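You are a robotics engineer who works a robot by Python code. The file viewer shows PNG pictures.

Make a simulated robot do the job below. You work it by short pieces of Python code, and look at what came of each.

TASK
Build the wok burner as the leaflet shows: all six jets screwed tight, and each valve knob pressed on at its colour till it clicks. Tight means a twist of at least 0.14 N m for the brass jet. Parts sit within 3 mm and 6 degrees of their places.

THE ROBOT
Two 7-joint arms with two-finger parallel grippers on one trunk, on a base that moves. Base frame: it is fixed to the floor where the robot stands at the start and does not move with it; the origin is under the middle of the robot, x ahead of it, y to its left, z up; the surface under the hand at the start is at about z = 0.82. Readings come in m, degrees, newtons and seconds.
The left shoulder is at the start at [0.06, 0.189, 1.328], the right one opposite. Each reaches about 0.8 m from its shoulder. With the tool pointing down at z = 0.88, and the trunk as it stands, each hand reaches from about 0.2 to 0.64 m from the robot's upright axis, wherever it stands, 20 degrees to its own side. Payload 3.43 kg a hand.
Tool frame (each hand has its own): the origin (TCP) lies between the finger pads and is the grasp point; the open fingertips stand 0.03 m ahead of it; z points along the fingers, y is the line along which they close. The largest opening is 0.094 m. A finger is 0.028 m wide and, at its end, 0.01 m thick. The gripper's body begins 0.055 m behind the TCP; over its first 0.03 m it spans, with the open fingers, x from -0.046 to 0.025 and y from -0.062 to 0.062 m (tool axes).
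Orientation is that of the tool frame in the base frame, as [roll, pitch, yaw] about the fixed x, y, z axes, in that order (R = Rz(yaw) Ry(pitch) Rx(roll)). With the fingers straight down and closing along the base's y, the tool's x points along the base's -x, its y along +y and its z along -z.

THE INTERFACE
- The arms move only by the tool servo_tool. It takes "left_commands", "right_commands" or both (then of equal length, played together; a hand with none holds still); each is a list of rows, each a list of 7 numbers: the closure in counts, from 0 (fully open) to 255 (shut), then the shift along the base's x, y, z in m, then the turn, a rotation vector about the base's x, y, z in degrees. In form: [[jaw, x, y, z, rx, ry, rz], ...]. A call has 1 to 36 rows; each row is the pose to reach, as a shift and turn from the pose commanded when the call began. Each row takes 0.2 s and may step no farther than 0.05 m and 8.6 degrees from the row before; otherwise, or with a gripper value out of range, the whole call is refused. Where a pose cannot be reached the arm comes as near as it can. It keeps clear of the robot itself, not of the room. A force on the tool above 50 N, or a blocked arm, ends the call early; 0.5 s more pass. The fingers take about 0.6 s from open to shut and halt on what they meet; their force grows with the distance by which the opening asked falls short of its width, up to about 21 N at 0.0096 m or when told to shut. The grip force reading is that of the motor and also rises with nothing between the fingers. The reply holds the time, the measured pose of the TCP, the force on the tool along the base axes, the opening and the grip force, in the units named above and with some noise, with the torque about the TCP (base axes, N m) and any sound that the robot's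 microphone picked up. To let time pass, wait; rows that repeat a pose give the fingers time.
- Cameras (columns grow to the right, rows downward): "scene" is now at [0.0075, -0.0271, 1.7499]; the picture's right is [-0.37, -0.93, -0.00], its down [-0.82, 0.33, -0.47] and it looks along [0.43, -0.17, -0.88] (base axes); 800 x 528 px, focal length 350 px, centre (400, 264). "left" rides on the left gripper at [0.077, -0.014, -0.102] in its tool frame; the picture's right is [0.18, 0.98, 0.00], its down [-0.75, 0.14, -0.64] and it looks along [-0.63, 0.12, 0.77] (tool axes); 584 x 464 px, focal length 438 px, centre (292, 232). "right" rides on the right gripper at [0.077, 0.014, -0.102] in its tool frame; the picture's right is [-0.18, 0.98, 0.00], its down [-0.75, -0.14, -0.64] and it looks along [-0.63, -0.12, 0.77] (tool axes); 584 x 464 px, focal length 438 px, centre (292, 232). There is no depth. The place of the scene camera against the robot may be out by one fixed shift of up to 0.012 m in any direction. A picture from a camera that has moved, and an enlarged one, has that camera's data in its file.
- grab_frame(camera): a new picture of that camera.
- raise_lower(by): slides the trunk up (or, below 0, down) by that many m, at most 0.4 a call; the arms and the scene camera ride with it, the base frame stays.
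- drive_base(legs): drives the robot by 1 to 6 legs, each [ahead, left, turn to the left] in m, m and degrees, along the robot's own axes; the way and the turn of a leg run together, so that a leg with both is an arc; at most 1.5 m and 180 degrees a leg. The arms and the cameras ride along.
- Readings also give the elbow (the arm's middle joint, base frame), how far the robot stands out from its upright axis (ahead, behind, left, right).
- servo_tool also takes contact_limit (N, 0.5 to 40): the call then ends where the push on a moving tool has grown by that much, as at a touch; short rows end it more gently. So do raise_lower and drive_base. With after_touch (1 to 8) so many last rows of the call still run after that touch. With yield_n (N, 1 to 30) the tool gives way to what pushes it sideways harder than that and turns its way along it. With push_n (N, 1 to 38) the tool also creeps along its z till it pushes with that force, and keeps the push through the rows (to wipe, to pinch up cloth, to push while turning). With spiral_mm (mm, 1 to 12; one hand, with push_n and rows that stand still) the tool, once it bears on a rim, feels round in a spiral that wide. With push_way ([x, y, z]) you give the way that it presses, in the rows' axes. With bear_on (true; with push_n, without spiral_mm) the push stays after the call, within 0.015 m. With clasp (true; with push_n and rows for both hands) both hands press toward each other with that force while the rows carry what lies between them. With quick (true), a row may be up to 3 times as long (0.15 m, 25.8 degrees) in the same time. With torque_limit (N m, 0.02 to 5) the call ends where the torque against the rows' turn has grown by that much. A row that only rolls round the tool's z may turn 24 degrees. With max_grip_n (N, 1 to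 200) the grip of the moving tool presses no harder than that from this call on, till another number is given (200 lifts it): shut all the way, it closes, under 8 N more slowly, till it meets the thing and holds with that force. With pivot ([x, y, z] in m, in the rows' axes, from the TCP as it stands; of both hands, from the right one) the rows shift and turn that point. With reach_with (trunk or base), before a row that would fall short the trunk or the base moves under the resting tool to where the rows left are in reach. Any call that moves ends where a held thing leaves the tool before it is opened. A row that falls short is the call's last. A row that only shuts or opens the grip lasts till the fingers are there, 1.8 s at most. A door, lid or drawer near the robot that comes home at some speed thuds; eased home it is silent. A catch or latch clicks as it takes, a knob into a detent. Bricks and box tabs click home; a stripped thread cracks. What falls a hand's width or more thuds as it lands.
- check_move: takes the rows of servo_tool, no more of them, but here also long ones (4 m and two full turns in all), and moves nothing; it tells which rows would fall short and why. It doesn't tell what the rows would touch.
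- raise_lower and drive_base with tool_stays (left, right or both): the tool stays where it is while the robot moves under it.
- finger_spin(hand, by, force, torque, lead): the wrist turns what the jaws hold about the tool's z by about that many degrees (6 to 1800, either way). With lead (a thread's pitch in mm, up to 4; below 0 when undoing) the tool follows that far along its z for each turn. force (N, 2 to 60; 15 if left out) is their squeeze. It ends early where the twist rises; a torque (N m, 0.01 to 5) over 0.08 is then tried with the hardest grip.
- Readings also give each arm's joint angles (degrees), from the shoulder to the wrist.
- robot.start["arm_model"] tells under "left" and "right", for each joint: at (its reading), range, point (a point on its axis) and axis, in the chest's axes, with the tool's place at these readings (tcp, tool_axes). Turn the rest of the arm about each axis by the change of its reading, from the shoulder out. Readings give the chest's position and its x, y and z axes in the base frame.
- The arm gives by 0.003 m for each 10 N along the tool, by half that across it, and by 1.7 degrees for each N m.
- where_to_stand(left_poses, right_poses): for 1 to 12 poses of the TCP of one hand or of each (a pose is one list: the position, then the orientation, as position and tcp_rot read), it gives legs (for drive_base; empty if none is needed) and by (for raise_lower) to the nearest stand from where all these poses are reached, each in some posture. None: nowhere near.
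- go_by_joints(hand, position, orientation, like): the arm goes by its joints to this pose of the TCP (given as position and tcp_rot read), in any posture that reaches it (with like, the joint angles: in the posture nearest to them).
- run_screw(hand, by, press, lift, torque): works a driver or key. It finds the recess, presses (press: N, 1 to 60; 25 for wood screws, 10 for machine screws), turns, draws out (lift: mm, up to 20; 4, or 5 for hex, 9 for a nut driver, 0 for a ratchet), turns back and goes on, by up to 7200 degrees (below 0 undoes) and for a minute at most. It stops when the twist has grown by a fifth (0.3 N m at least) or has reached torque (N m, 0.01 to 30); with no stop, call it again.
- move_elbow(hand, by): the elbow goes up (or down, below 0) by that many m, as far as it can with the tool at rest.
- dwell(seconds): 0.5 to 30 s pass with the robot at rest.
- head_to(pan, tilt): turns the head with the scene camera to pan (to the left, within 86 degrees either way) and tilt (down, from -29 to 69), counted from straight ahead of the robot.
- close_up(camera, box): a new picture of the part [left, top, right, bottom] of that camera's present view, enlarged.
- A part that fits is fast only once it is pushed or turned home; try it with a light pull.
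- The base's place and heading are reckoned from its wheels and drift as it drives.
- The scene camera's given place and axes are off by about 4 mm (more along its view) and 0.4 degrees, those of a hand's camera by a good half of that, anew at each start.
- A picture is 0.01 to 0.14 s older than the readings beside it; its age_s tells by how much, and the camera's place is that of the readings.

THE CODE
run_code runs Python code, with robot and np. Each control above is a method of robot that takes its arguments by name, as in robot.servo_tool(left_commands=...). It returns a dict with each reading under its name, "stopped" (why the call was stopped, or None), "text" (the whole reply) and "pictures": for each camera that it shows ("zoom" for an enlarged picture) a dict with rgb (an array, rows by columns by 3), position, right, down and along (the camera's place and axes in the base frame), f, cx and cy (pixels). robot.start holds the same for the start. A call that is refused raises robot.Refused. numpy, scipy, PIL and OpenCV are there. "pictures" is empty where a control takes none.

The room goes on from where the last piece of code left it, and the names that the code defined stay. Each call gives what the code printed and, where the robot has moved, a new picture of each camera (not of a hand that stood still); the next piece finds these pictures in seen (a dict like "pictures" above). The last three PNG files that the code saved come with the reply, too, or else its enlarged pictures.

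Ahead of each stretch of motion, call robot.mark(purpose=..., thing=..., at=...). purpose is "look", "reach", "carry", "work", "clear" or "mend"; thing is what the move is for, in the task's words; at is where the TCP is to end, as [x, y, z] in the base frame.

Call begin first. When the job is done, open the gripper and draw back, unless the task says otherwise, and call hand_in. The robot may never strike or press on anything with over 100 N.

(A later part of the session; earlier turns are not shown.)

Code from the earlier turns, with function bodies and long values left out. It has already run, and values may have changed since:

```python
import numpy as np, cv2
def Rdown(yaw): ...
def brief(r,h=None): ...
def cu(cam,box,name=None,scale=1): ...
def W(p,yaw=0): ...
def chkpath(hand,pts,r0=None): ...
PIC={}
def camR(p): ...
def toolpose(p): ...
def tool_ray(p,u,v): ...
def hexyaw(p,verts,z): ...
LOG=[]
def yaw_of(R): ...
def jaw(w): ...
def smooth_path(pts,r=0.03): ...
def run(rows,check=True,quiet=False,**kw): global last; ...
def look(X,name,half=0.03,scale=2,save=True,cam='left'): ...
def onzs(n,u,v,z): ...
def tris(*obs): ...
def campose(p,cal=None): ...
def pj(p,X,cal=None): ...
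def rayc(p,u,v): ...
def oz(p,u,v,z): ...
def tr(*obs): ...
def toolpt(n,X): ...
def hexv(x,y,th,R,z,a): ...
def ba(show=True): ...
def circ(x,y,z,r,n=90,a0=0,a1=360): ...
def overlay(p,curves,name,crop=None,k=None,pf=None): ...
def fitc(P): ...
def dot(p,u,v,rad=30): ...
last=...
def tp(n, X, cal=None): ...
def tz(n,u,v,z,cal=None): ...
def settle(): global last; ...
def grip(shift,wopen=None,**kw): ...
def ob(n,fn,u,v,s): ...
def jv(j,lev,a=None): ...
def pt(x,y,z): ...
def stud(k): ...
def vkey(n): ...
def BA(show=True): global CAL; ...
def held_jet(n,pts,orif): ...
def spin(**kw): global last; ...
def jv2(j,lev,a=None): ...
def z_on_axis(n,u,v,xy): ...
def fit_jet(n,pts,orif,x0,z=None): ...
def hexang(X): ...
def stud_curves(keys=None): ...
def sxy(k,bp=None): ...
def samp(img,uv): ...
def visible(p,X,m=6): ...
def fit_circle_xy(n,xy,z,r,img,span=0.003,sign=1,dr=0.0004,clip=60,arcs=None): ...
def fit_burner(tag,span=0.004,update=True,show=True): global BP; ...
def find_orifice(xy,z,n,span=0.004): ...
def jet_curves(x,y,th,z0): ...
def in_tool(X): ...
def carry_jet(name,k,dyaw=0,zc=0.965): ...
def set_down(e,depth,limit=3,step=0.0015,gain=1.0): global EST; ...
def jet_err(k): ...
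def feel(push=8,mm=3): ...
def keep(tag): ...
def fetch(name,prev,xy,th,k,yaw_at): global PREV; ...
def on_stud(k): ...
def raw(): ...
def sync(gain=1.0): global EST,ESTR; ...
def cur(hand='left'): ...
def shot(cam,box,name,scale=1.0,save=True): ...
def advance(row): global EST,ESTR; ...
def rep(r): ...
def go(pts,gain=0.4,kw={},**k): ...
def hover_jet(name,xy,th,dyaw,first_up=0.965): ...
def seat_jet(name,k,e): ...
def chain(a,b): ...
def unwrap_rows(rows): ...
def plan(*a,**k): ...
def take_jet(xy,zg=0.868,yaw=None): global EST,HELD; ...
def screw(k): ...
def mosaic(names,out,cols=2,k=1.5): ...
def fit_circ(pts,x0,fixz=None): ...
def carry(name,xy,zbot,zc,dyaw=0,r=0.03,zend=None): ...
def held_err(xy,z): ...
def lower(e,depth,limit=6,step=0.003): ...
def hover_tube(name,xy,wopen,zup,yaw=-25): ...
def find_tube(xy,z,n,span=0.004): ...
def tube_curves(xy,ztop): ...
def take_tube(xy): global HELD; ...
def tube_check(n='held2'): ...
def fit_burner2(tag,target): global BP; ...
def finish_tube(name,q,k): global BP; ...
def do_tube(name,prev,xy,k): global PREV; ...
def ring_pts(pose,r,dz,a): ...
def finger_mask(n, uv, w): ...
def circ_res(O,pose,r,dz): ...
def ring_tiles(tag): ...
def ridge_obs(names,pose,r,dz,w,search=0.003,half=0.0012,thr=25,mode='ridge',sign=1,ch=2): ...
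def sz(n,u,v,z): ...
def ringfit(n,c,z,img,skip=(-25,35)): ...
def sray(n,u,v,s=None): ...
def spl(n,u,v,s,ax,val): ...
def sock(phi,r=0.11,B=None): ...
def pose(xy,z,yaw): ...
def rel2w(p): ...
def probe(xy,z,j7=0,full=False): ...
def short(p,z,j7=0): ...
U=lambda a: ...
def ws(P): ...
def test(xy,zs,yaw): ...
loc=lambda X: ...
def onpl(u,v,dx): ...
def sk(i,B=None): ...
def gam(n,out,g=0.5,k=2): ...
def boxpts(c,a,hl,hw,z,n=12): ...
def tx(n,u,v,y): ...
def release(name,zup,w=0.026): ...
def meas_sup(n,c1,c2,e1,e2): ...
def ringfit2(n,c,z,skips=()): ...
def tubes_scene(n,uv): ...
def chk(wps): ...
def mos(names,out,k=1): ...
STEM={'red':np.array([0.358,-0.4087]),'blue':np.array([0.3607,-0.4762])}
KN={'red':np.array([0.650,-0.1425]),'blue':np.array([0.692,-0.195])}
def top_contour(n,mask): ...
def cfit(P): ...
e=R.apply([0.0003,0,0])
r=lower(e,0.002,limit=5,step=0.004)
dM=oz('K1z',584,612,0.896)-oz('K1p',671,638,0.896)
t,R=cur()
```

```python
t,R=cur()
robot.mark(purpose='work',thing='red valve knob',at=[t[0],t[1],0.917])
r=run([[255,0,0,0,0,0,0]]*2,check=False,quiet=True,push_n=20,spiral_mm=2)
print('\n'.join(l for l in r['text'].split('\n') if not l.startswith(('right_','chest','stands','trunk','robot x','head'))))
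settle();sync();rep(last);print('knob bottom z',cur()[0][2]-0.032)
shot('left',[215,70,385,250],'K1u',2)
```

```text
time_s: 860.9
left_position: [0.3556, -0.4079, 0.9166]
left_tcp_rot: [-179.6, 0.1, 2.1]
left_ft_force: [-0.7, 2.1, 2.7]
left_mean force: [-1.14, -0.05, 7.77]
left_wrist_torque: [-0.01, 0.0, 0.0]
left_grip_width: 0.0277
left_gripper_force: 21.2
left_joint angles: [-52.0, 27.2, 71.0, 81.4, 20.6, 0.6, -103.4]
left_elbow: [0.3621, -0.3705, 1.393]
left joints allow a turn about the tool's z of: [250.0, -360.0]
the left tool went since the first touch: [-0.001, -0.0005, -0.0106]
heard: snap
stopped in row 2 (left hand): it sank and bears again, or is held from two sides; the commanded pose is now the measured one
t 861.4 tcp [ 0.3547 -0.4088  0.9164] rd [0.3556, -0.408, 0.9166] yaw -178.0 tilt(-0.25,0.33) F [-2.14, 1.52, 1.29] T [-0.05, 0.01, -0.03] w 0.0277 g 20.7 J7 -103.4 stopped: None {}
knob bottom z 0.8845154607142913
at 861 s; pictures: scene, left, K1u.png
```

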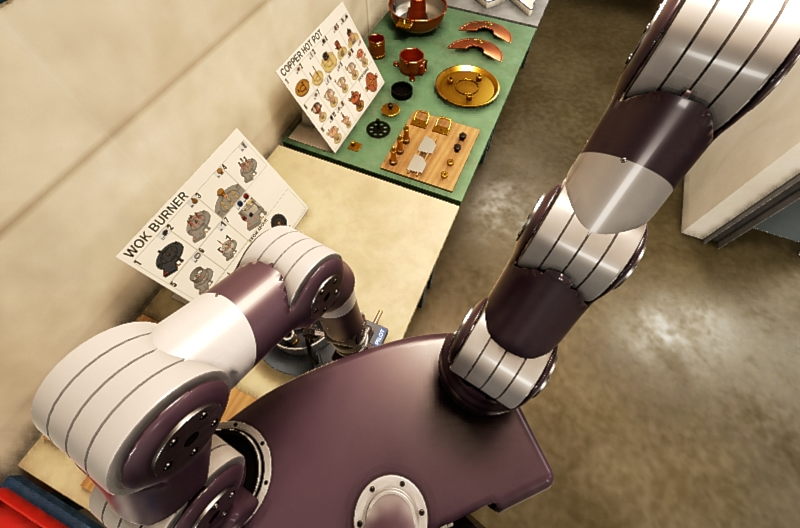

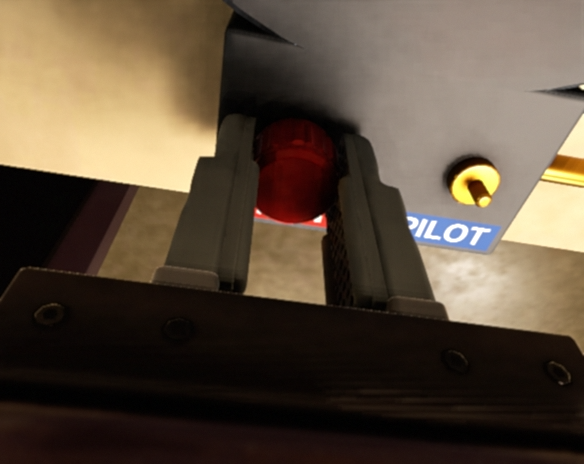

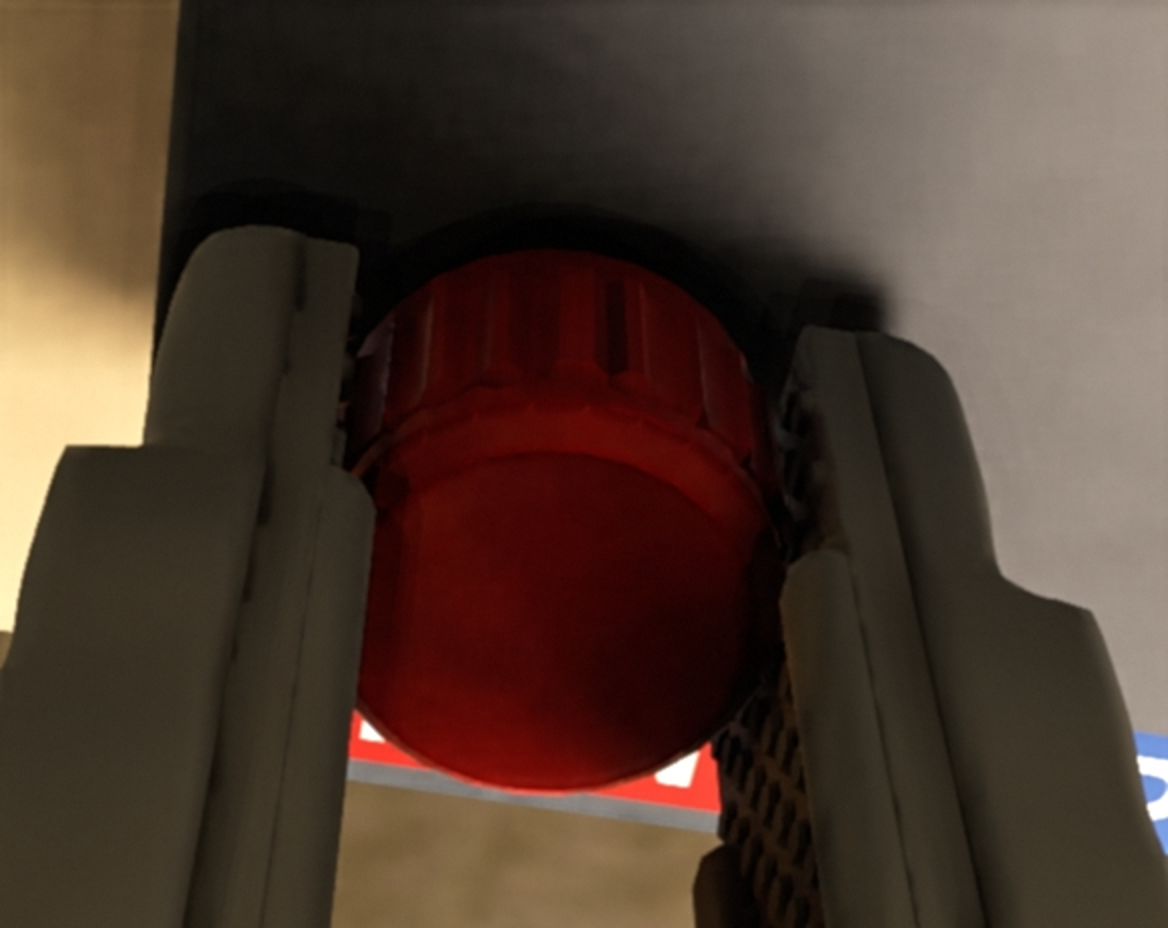

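```python
def brief(r): print('\n'.join(l for l in r['text'].split('\n') if not l.startswith(('right_','chest','stands','trunk','robot x','head','left_elbow','left_joint','left joints'))))
t,R=cur()
robot.mark(purpose='work',thing='red valve knob',at=[t[0],t[1],t[2]+0.001])
r=run([[255,0,0,z,0,0,0] for z in (0.0005,0.001,0.0015,0.002,0.0025,0.003)],check=False,quiet=True,contact_limit=5);brief(r)
settle();sync();rep(last)
```

```text
time_s: 862.8
left_position: [0.3556, -0.4079, 0.9166]
left_tcp_rot: [-179.6, 0.1, 2.1]
left_ft_force: [-1.2, 0.3, 0.7]
left_wrist_torque: [-0.03, 0.03, -0.05]
left_grip_width: 0.0277
left_gripper_force: 21.1
stopped in row 4 (left hand): the force on the tool changed by as much as was asked; the commanded pose now lies on the row's line, as far along as the tool got
t 863.3 tcp [ 0.3546 -0.4088  0.9164] rd [0.3556, -0.4079, 0.9166] yaw -177.9 tilt(-0.24,0.28) F [-1.17, 0.11, 1.48] T [-0.04, 0.01, -0.03] w 0.0277 g 21.5 J7 -103.3 stopped: None {}
at 863 s; pictures: scene
```

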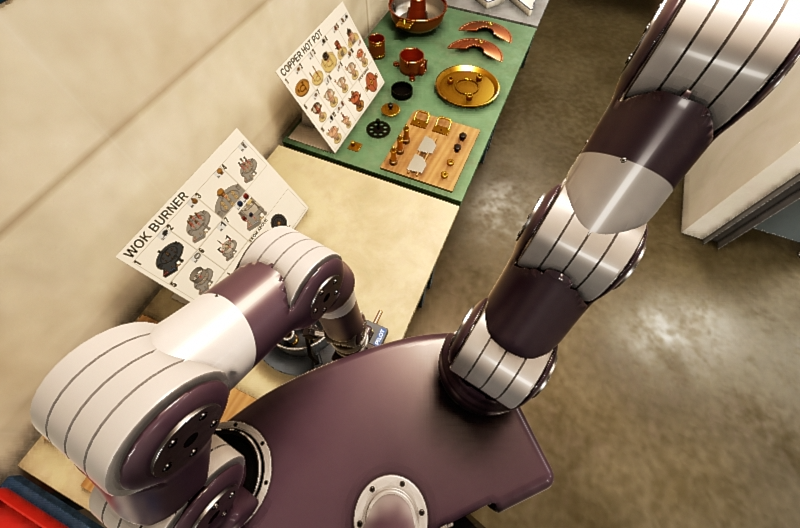

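```python
release('red valve knob',0.99,w=0.046)
KN['blue']=np.array([0.6895,-0.195])
t,R=cur();G=np.r_[KN['blue'],0.8635]
robot.mark(purpose='reach',thing='blue valve knob',at=G.tolist())
go([(t[0],t[1],0.99),(0.405,-0.388,1.028),(0.56,-0.28,1.02),(G[0],G[1],0.95),(G[0],G[1],0.895)],dyaw=-120-yaw_of(R),w=0.046,r=0.02,rot_span=(0.3,0.85))
look([*KN['blue'],0.845],'K2',0.03);shot('scene',[235,255,400,390],'K2s',1.5)
```

```text
t 869.8 tcp [ 0.6916 -0.1951  0.8942] rd [0.6899, -0.195, 0.8943] yaw -120.1 tilt(0.08,0.02) F [0.16, -0.12, 0.62] T [0.02, -0.01, -0.01] w 0.0457 g 0.0 J7 -110.2 stopped: None {}
  est-target [ 0.5 -0.  -0.3]
at 870 s; pictures: scene, left, K2.png, K2s.png
```

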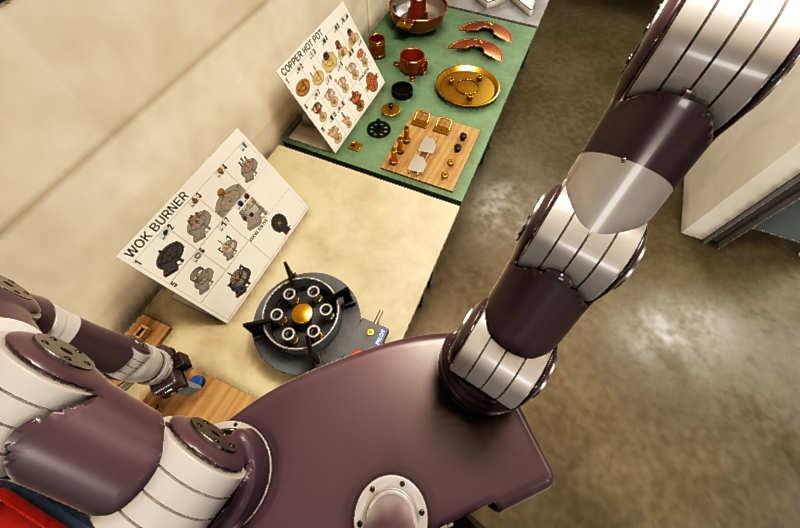

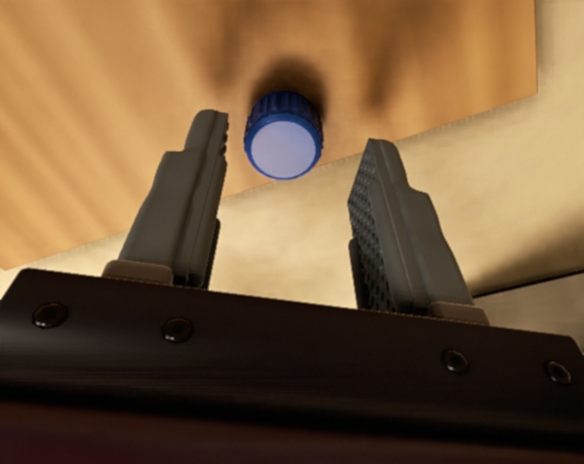

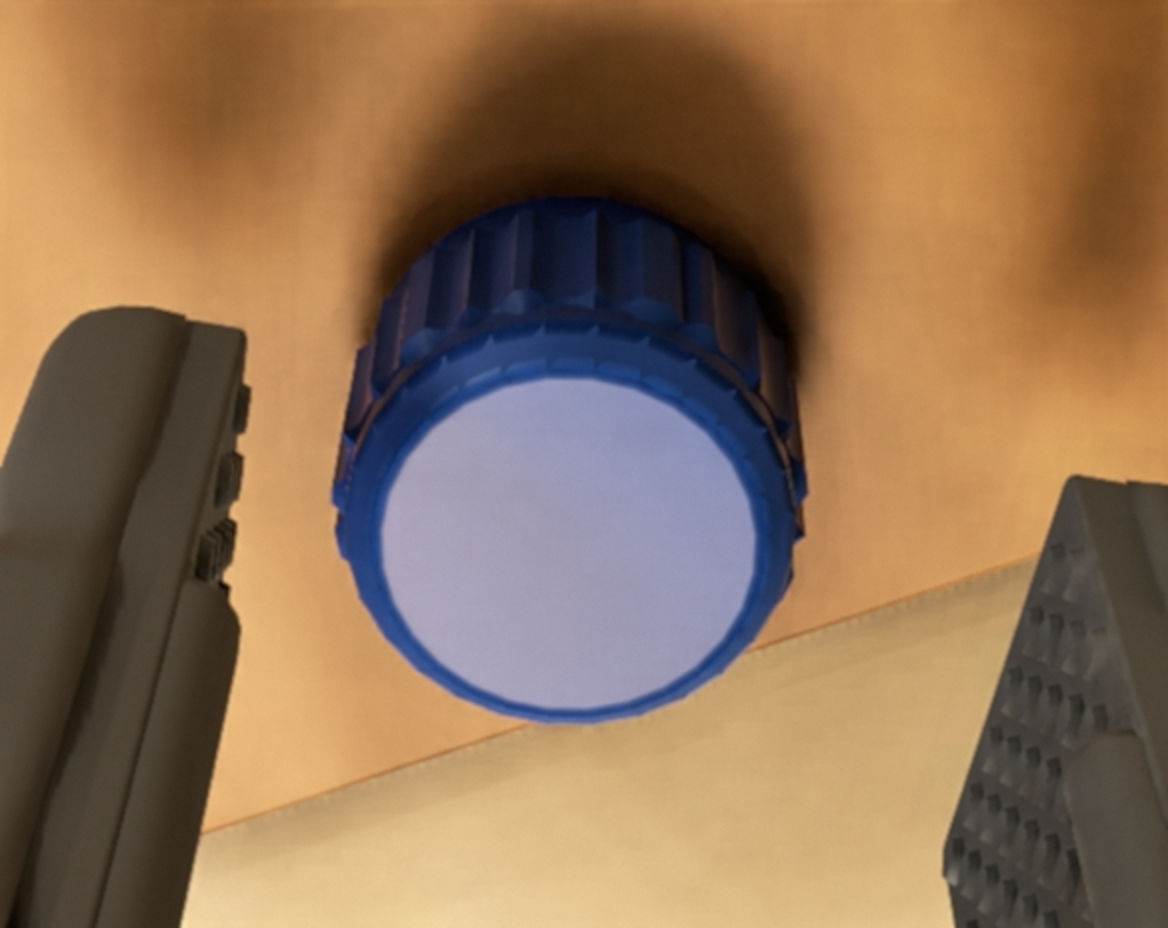

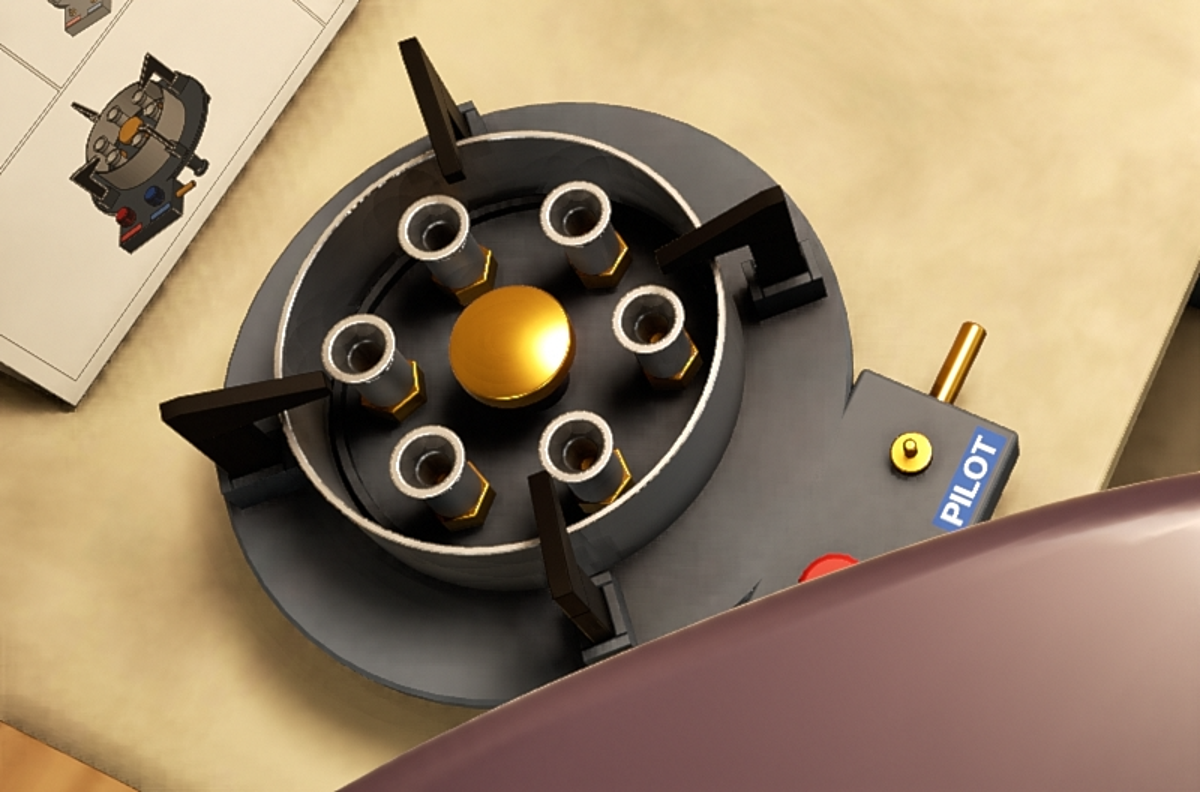

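```python
f=PIC['K2']['rgb'].astype(float);C=top_contour('K2',(f[...,2]>150)&(f[...,0]>110)&(f[...,2]-f[...,0]>10))
q,sd=cfit([oz('K2',u,v,0.852) for u,v in C[::8]]);print(q,sd)
assert abs(q[2]-0.012)<0.0006 and np.linalg.norm(q[:2]-KN['blue'])<0.008
G=np.array([q[0],q[1],0.8635])
robot.mark(purpose='reach',thing='blue valve knob',at=G.tolist())
go([(G[0],G[1],0.883),G],dyaw=0,r=0.006)
grip([0,0,0]);settle();sync(0.4);rep(last)
shot('left',[215,90,385,250],'K2g',2)
```

```text
[ 0.6858 -0.1968  0.0119] 0.046645505663514504
t 871.2 tcp [ 0.6857 -0.1976  0.8633] rd [0.687, -0.1961, 0.8628] yaw -120.2 tilt(0.02,-0.03) F [0.07, 0.03, 0.1] T [0.0, 0.0, 0.04] w 0.0457 g 0.2 J7 -111.4 stopped: None {}
  est-target [ 0.2 -0.  -0.2]
t 871.7 tcp [ 0.6859 -0.1973  0.8638] rd [0.6871, -0.1958, 0.8629] yaw -120.2 tilt(-0.06,0.03) F [-0.41, 0.12, -0.15] T [0.01, 0.0, -0.01] w 0.0281 g 21.1 J7 -112.3 stopped: None {}
t 872.2 tcp [ 0.6874 -0.1971  0.8632] rd [0.6871, -0.1958, 0.863] yaw -120.2 tilt(0.03,0.16) F [0.09, 0.28, 0.1] T [-0.02, 0.01, 0.01] w 0.0281 g 20.9 J7 -112.3 stopped: None {}
at 872 s; pictures: scene, left, K2g.png
```

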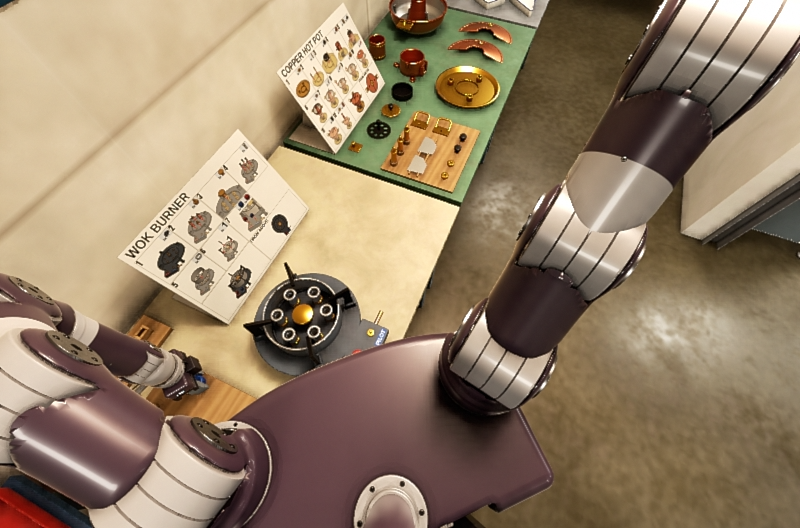

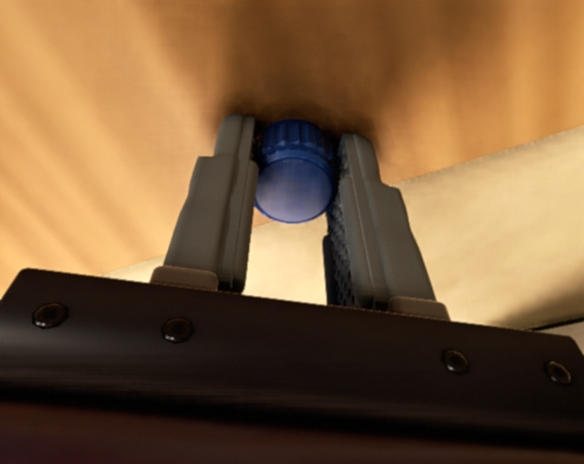

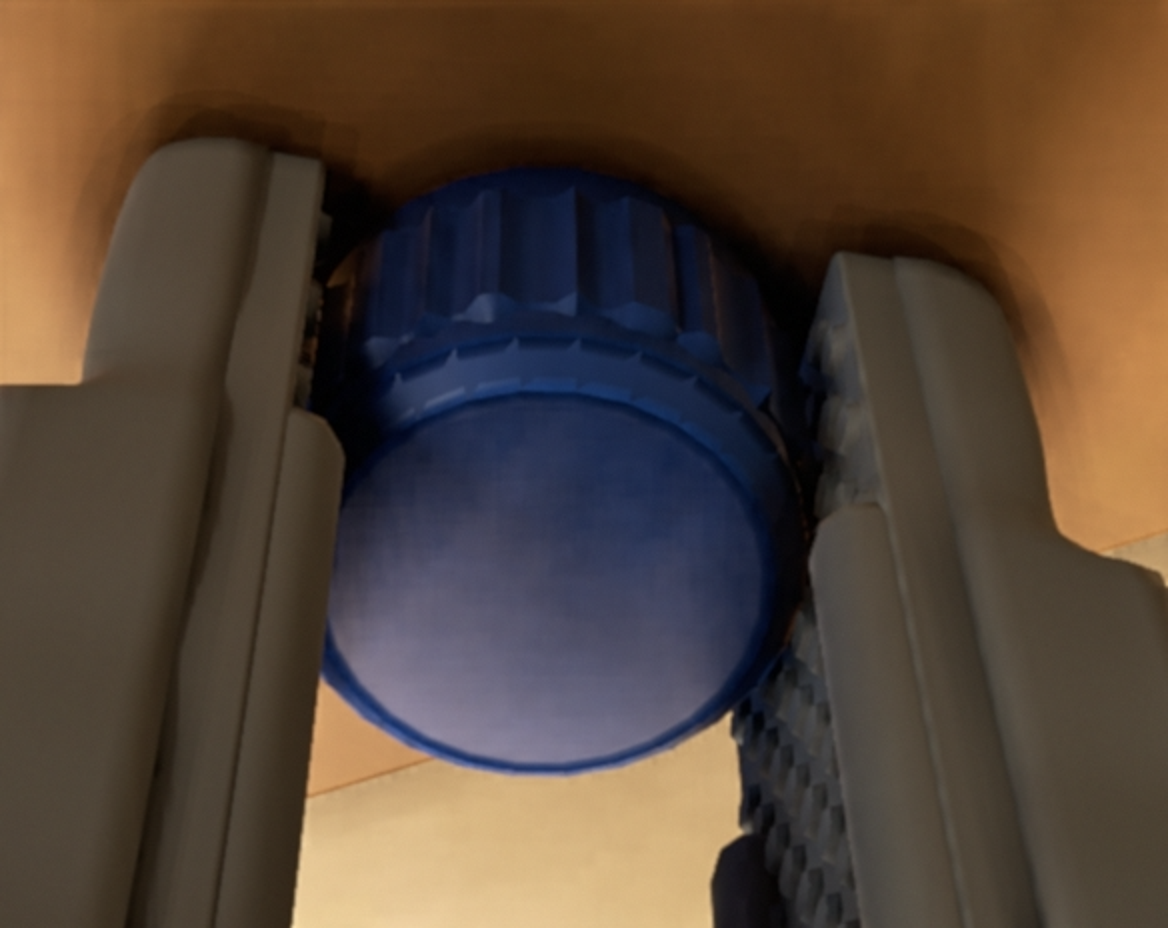

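```python
ed=[(535,392),(435,416),(355,480),(330,612),(376,702),(456,748),(546,762),(656,740),(731,684),(768,574),(741,494),(656,422)]
q,sd=cfit([tz('K2g',u,v,0.0115) for u,v in ed]);print(q,sd);HELD=np.array([q[0],q[1],0.0315])
yaw=-177.7;STEM['blue']=np.array([0.3605,-0.476]);T=np.r_[STEM['blue'],0.934]-Rdown(yaw).apply(HELD)
robot.mark(purpose='carry',thing='blue valve knob',at=[T[0],T[1],0.917])
t,R=cur()
go([(t[0],t[1],0.90),(0.585,-0.283,1.028),(0.40,-0.442,1.028),(T[0],T[1],0.99),T],dyaw=yaw-yaw_of(R),r=0.02,rot_span=(0.1,0.7))
shot('left',[258,65,328,135],'K2z',2)
```

```text
[0.0001 0.0003 0.0123] 0.1280346820748589
t 877.6 tcp [ 0.3616 -0.4761  0.9655] rd [0.3609, -0.476, 0.9655] yaw -177.3 tilt(0.22,0.08) F [0.19, 0.23, 0.01] T [0.02, 0.01, 0.04] w 0.028 g 21.2 J7 -81.4 stopped: None {}
  est-target [ 0.3 -0.2 -0. ]
at 878 s; pictures: scene, left, K2z.png
```

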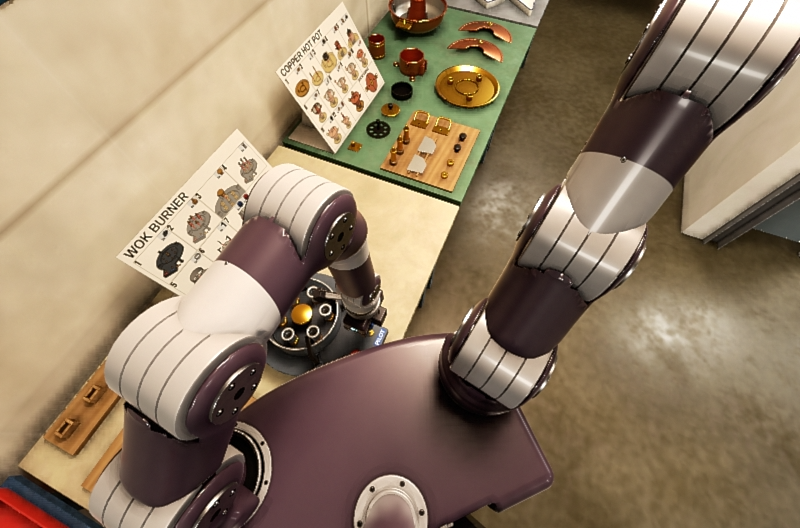

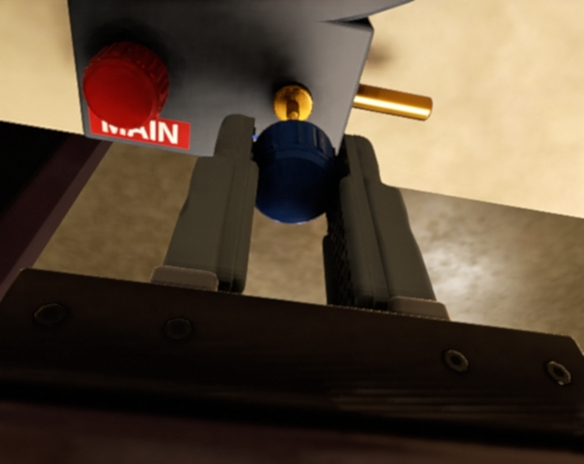

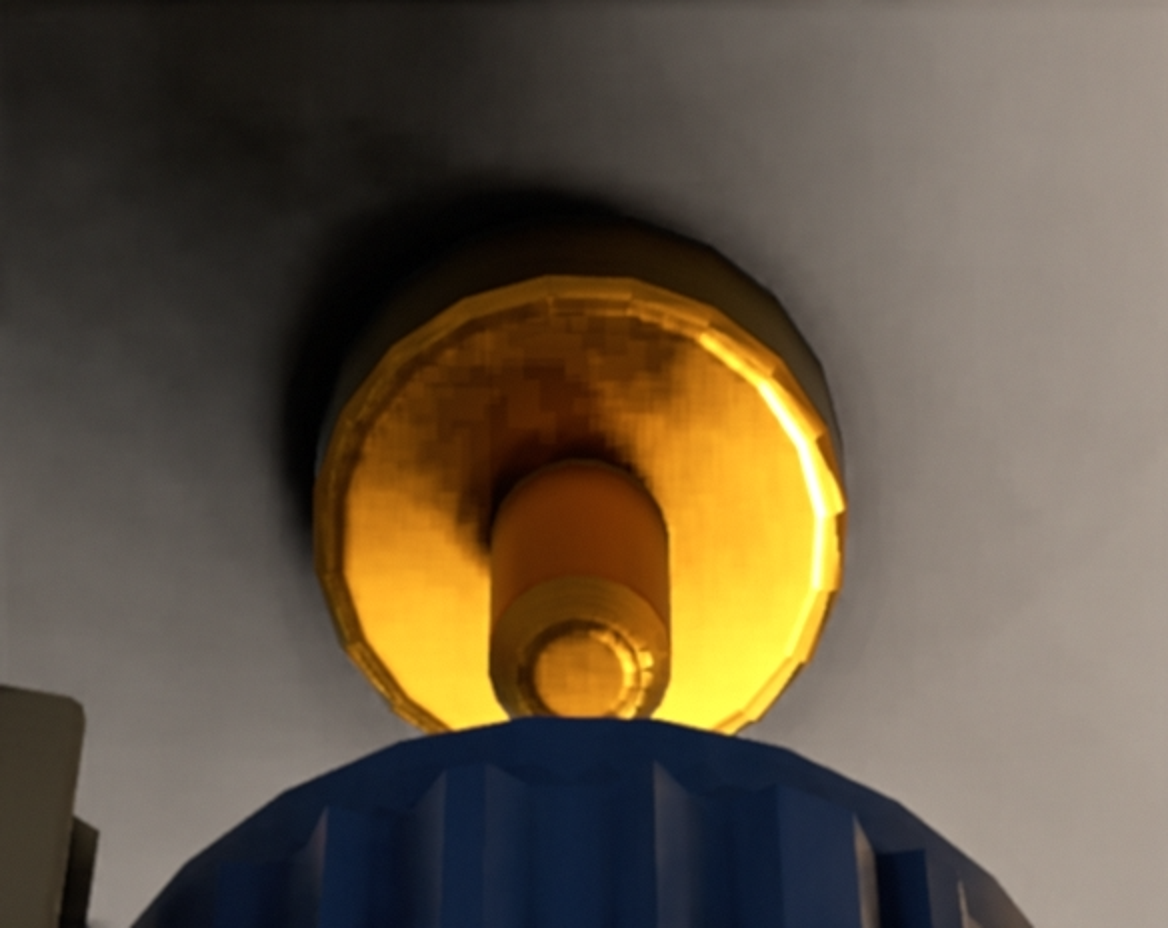

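```python
t,R=cur();S=oz('K2z',578,680,0.896);e=t+R.apply(HELD)-S;print(S,e*1e3)
assert np.linalg.norm(e[:2])<0.004
e[2]=t[2]-HELD[2]-0.885
robot.mark(purpose='carry',thing='blue valve knob',at=(t-e).tolist())
r=lower(e,0.002,limit=5,step=0.004);brief(r)
t,R=cur();print('knob bottom',t+R.apply(HELD))
robot.mark(purpose='work',thing='blue valve knob',at=[t[0],t[1],0.9165])
r=run([[255,0,0,0,0,0,0]]*2,check=False,quiet=True,push_n=20,spiral_mm=2);brief(r)
settle();sync();rep(last);print('knob bottom z',cur()[0][2]-HELD[2])
shot('left',[215,70,385,250],'K2u',1.5)
```

```text
[ 0.3593 -0.4762  0.896 ] [ 1.6166  0.1023 37.997 ]
touch {}
t 881.1 tcp [ 0.3586 -0.4771  0.9262] rd [0.3594, -0.476, 0.9254] yaw -177.5 tilt(0.20,0.05) F [-2.0, -0.95, 0.3] T [-0.03, 0.04, 0.0] w 0.028 g 21.3 J7 -78.3 stopped: None {}
time_s: 880.6
left_position: [0.3595, -0.4761, 0.9254]
left_tcp_rot: [-180.0, -0.2, 2.6]
left_ft_force: [-1.5, -0.9, 0.6]
left_wrist_torque: [-0.04, 0.08, 0.0]
left_grip_width: 0.028
left_gripper_force: 20.9
stopped in row 12 (left hand): the force on the tool changed by as much as was asked; the commanded pose now lies on the row's line, as far along as the tool got
knob bottom [ 0.3592 -0.4768  0.8943]
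time_s: 889.3
left_position: [0.359, -0.4767, 0.916]
left_tcp_rot: [-179.5, -2.2, 2.5]
left_ft_force: [-4.2, 1.3, -0.5]
left_mean force: [-0.67, -0.4, 7.65]
left_wrist_torque: [-0.07, 0.07, 0.03]
left_grip_width: 0.0281
left_gripper_force: 20.8
the left tool went since the first touch: [-0.0009, -0.0006, -0.002]
heard: snap
stopped in row 2 (left hand): it sank and bears again, or is held from two sides; the commanded pose is now the measured one
t 889.8 tcp [ 0.3574 -0.4757  0.9174] rd [0.359, -0.4767, 0.916] yaw -177.6 tilt(2.09,0.54) F [-3.67, 1.59, 0.9] T [-0.13, 0.02, 0.06] w 0.0281 g 20.9 J7 -61.7 stopped: None {}
knob bottom z 0.8852082542487499
at 890 s; pictures: scene, left, K2u.png
```

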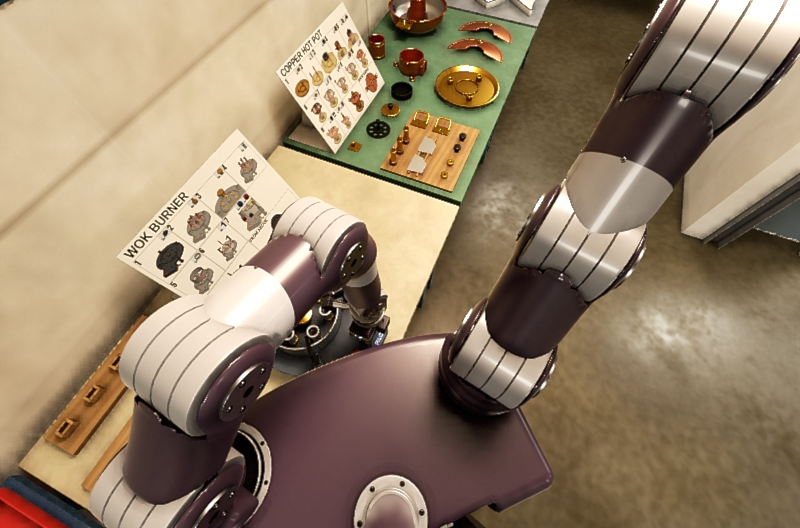

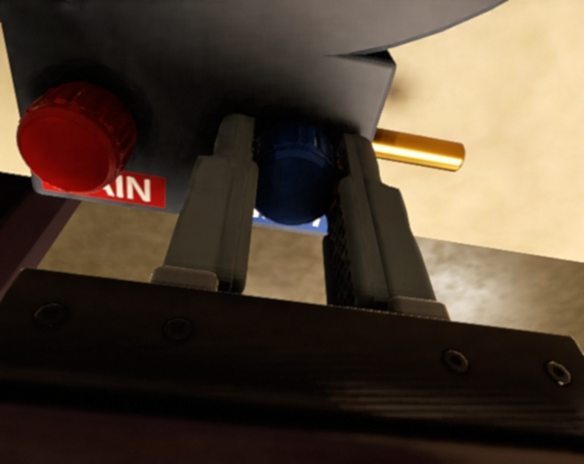

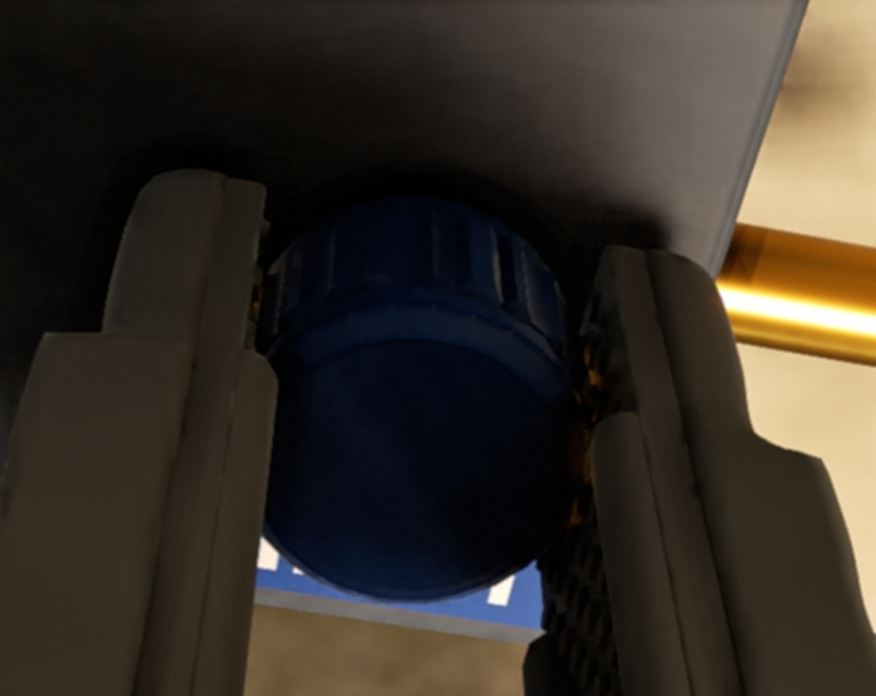

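```python
t,R=cur()
robot.mark(purpose='work',thing='blue valve knob',at=[t[0],t[1],t[2]+0.001])
r=run([[255,0,0,z,0,0,0] for z in (0.0005,0.001,0.0015,0.002,0.0025,0.003)],check=False,quiet=True,contact_limit=5);brief(r)
settle();sync();rep(last)
```

```text
time_s: 891.1
left_position: [0.359, -0.4767, 0.916]
left_tcp_rot: [-179.5, -2.2, 2.4]
left_ft_force: [-1.8, 0.4, -1.6]
left_wrist_torque: [-0.1, 0.04, 0.02]
left_grip_width: 0.028
left_gripper_force: 21.1
stopped in row 4 (left hand): the force on the tool changed by as much as was asked; the commanded pose now lies on the row's line, as far along as the tool got
t 891.6 tcp [ 0.358  -0.4777  0.9161] rd [0.359, -0.4767, 0.916] yaw -177.5 tilt(2.02,0.47) F [-2.44, 1.35, -1.55] T [-0.14, 0.05, 0.04] w 0.028 g 21.1 J7 -61.6 stopped: None {}
at 892 s; pictures: scene
```

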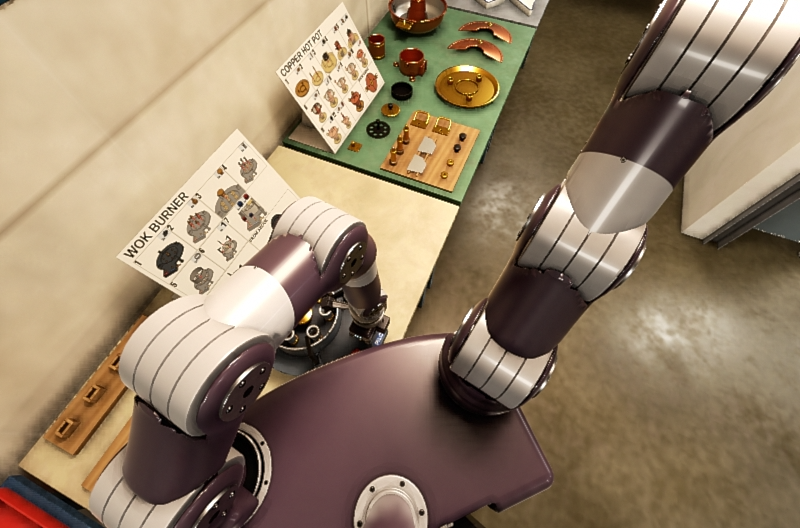

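```python
release('blue valve knob',1.0,w=0.046)
t,R=cur();F=(0.54,-0.27,1.10)
robot.mark(purpose='clear',thing='wok burner',at=list(F))
go([(t[0],t[1],0.99),(0.41,-0.43,1.05),F],dyaw=-115-yaw_of(R),w=0.094,r=0.025,rot_span=(0.2,1),jaw_span=(0.45,1))
shot('scene',[235,250,400,385],'fin',2);shot('left',[0,0,584,464],'finL',2)
```

```text
t 895.6 tcp [ 0.5394 -0.2707  1.1006] rd [0.54, -0.2714, 1.1009] yaw -115.3 tilt(-0.10,0.47) F [-0.18, 0.22, 0.08] T [0.01, 0.02, 0.02] w 0.0925 g 0.1 J7 -75.1 stopped: None {}
  est-target [-0.1 -0.4  0.3]
at 896 s; pictures: scene, left, fin.png, finL.png
```

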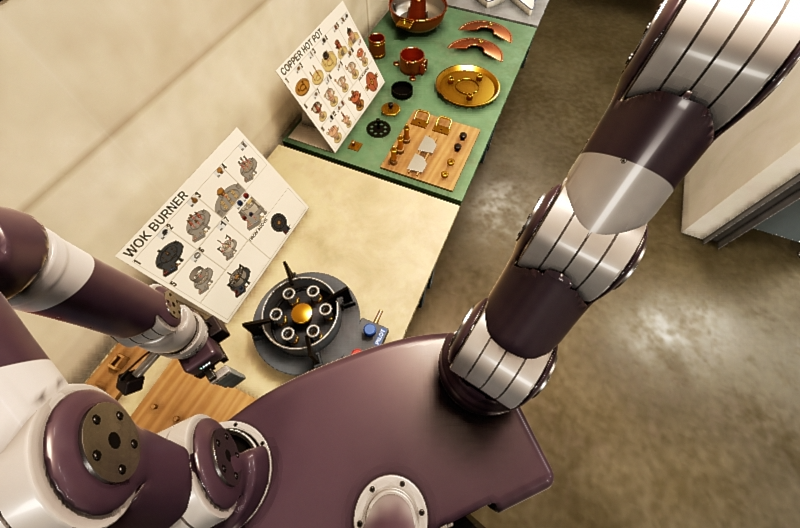

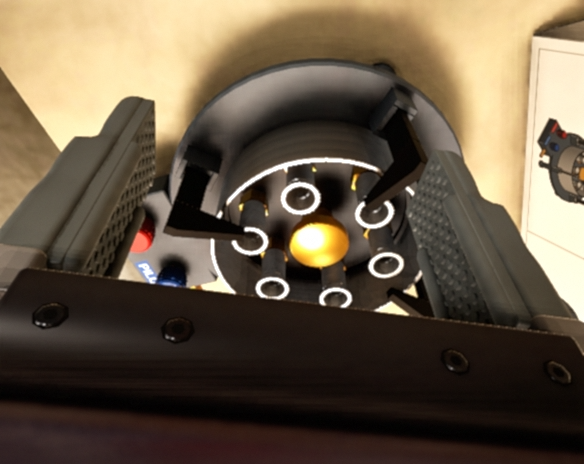

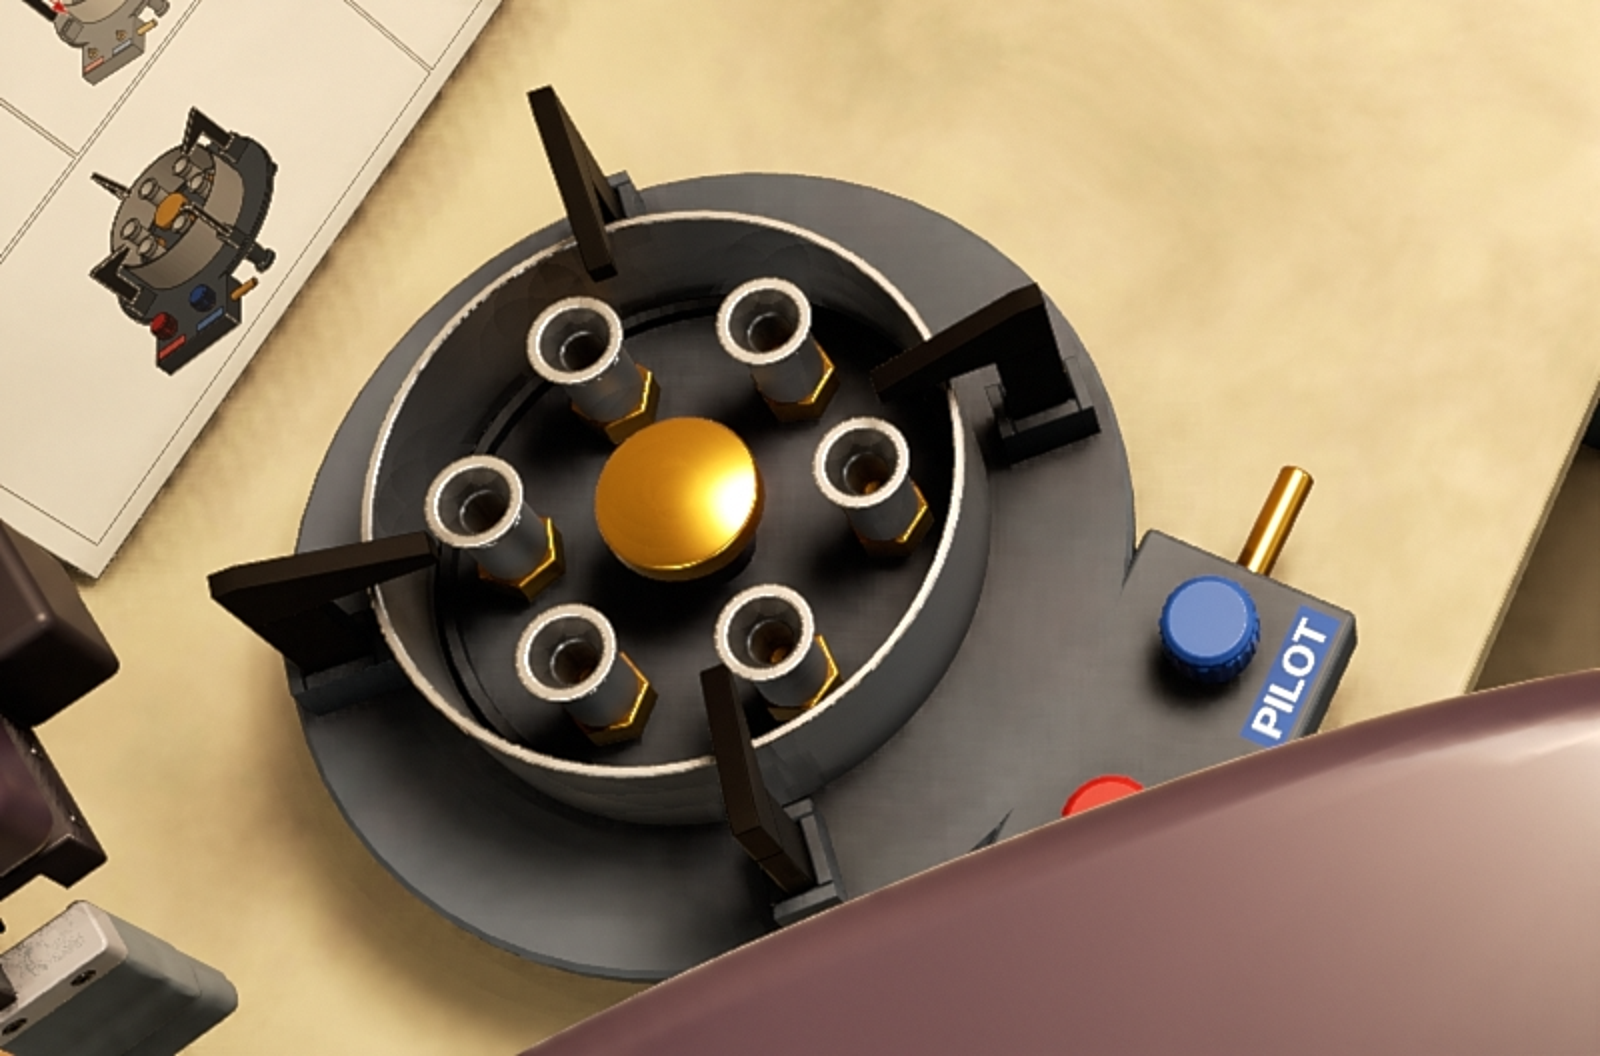

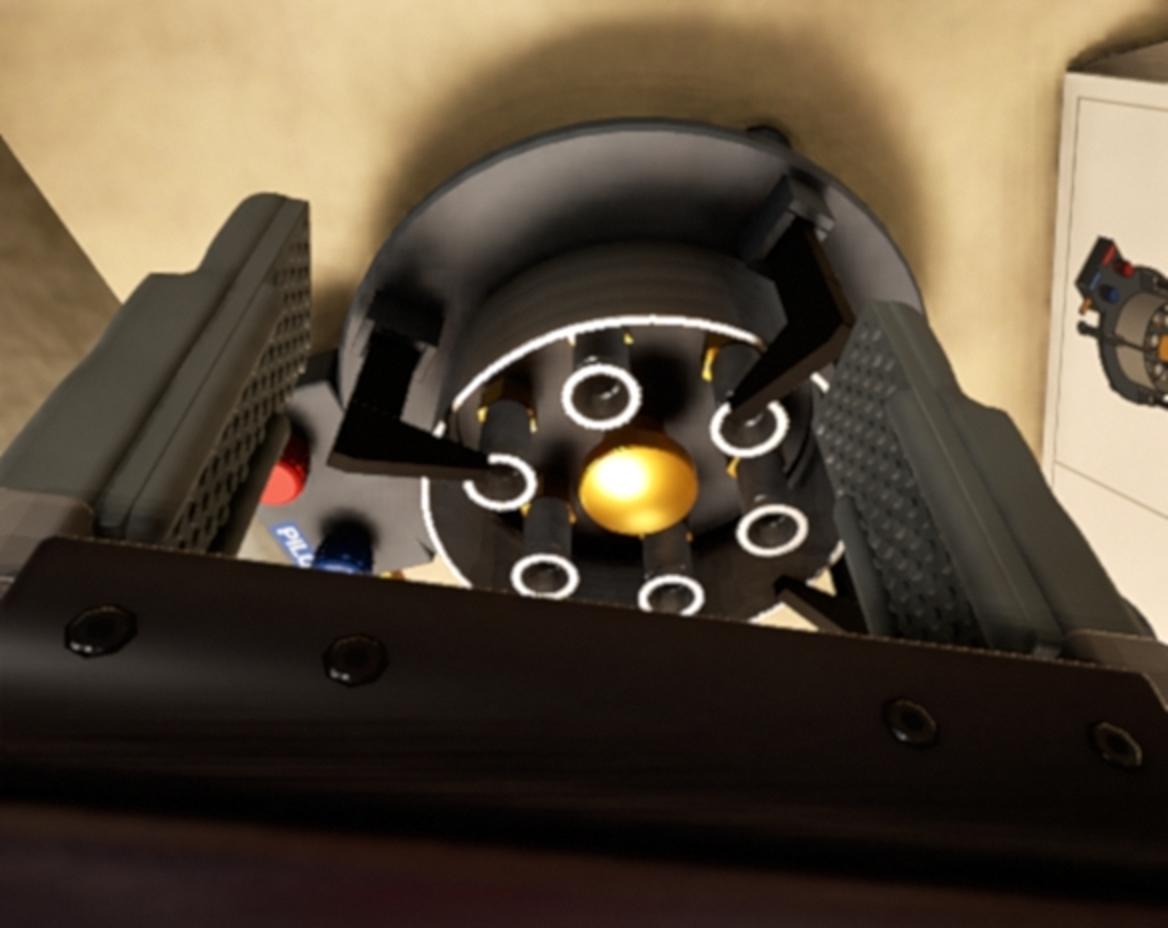

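```python
tb=tubes_scene('fin',[(575,339),(764,320),(861,461),(764,632),(566,653),(474,501)]);c=tb.mean(0)
print('tube radii',np.linalg.norm(tb-c,axis=1).round(4),'ring offset mm',ringfit2('fin',c,0.941,(47,137,227,317)))
az=np.mean(np.degrees(np.arctan2(*(tb-c)[:,1::-1].T))%60);print(az)
prof=[(0.1233,0.905),(0.1233,0.976),(0.1173,0.976),(0.0675,0.952),(0.0675,0.944),(0.1033,0.944),(0.1033,0.905)]
cv=[]
for i in range(4):
    a=az+15+90*i
    cv.append(np.vstack([np.linspace(np.r_[c[:2]+r0*U(a)+s*U(a+90),z0],np.r_[c[:2]+r1*U(a)+s*U(a+90),z1],10) for s in (-0.004,0.004) for (r0,z0),(r1,z1) in zip(prof[:-1],prof[1:])]))
overlay('fin',cv,'m1.png',k=2)
print([l for T_ in LOG for l in T_.split('\n') if l.startswith('heard')])
```

```text
tube radii [0.0583 0.0578 0.0582 0.0583 0.0578 0.0579] ring offset mm (array([1.2356, 0.2987]), np.float64(0.0888844109471664), 88, np.float64(0.2076569069440792))
31.58682229180639
['heard: snap', 'heard: snap']
at 896 s; pictures: m1.png
```

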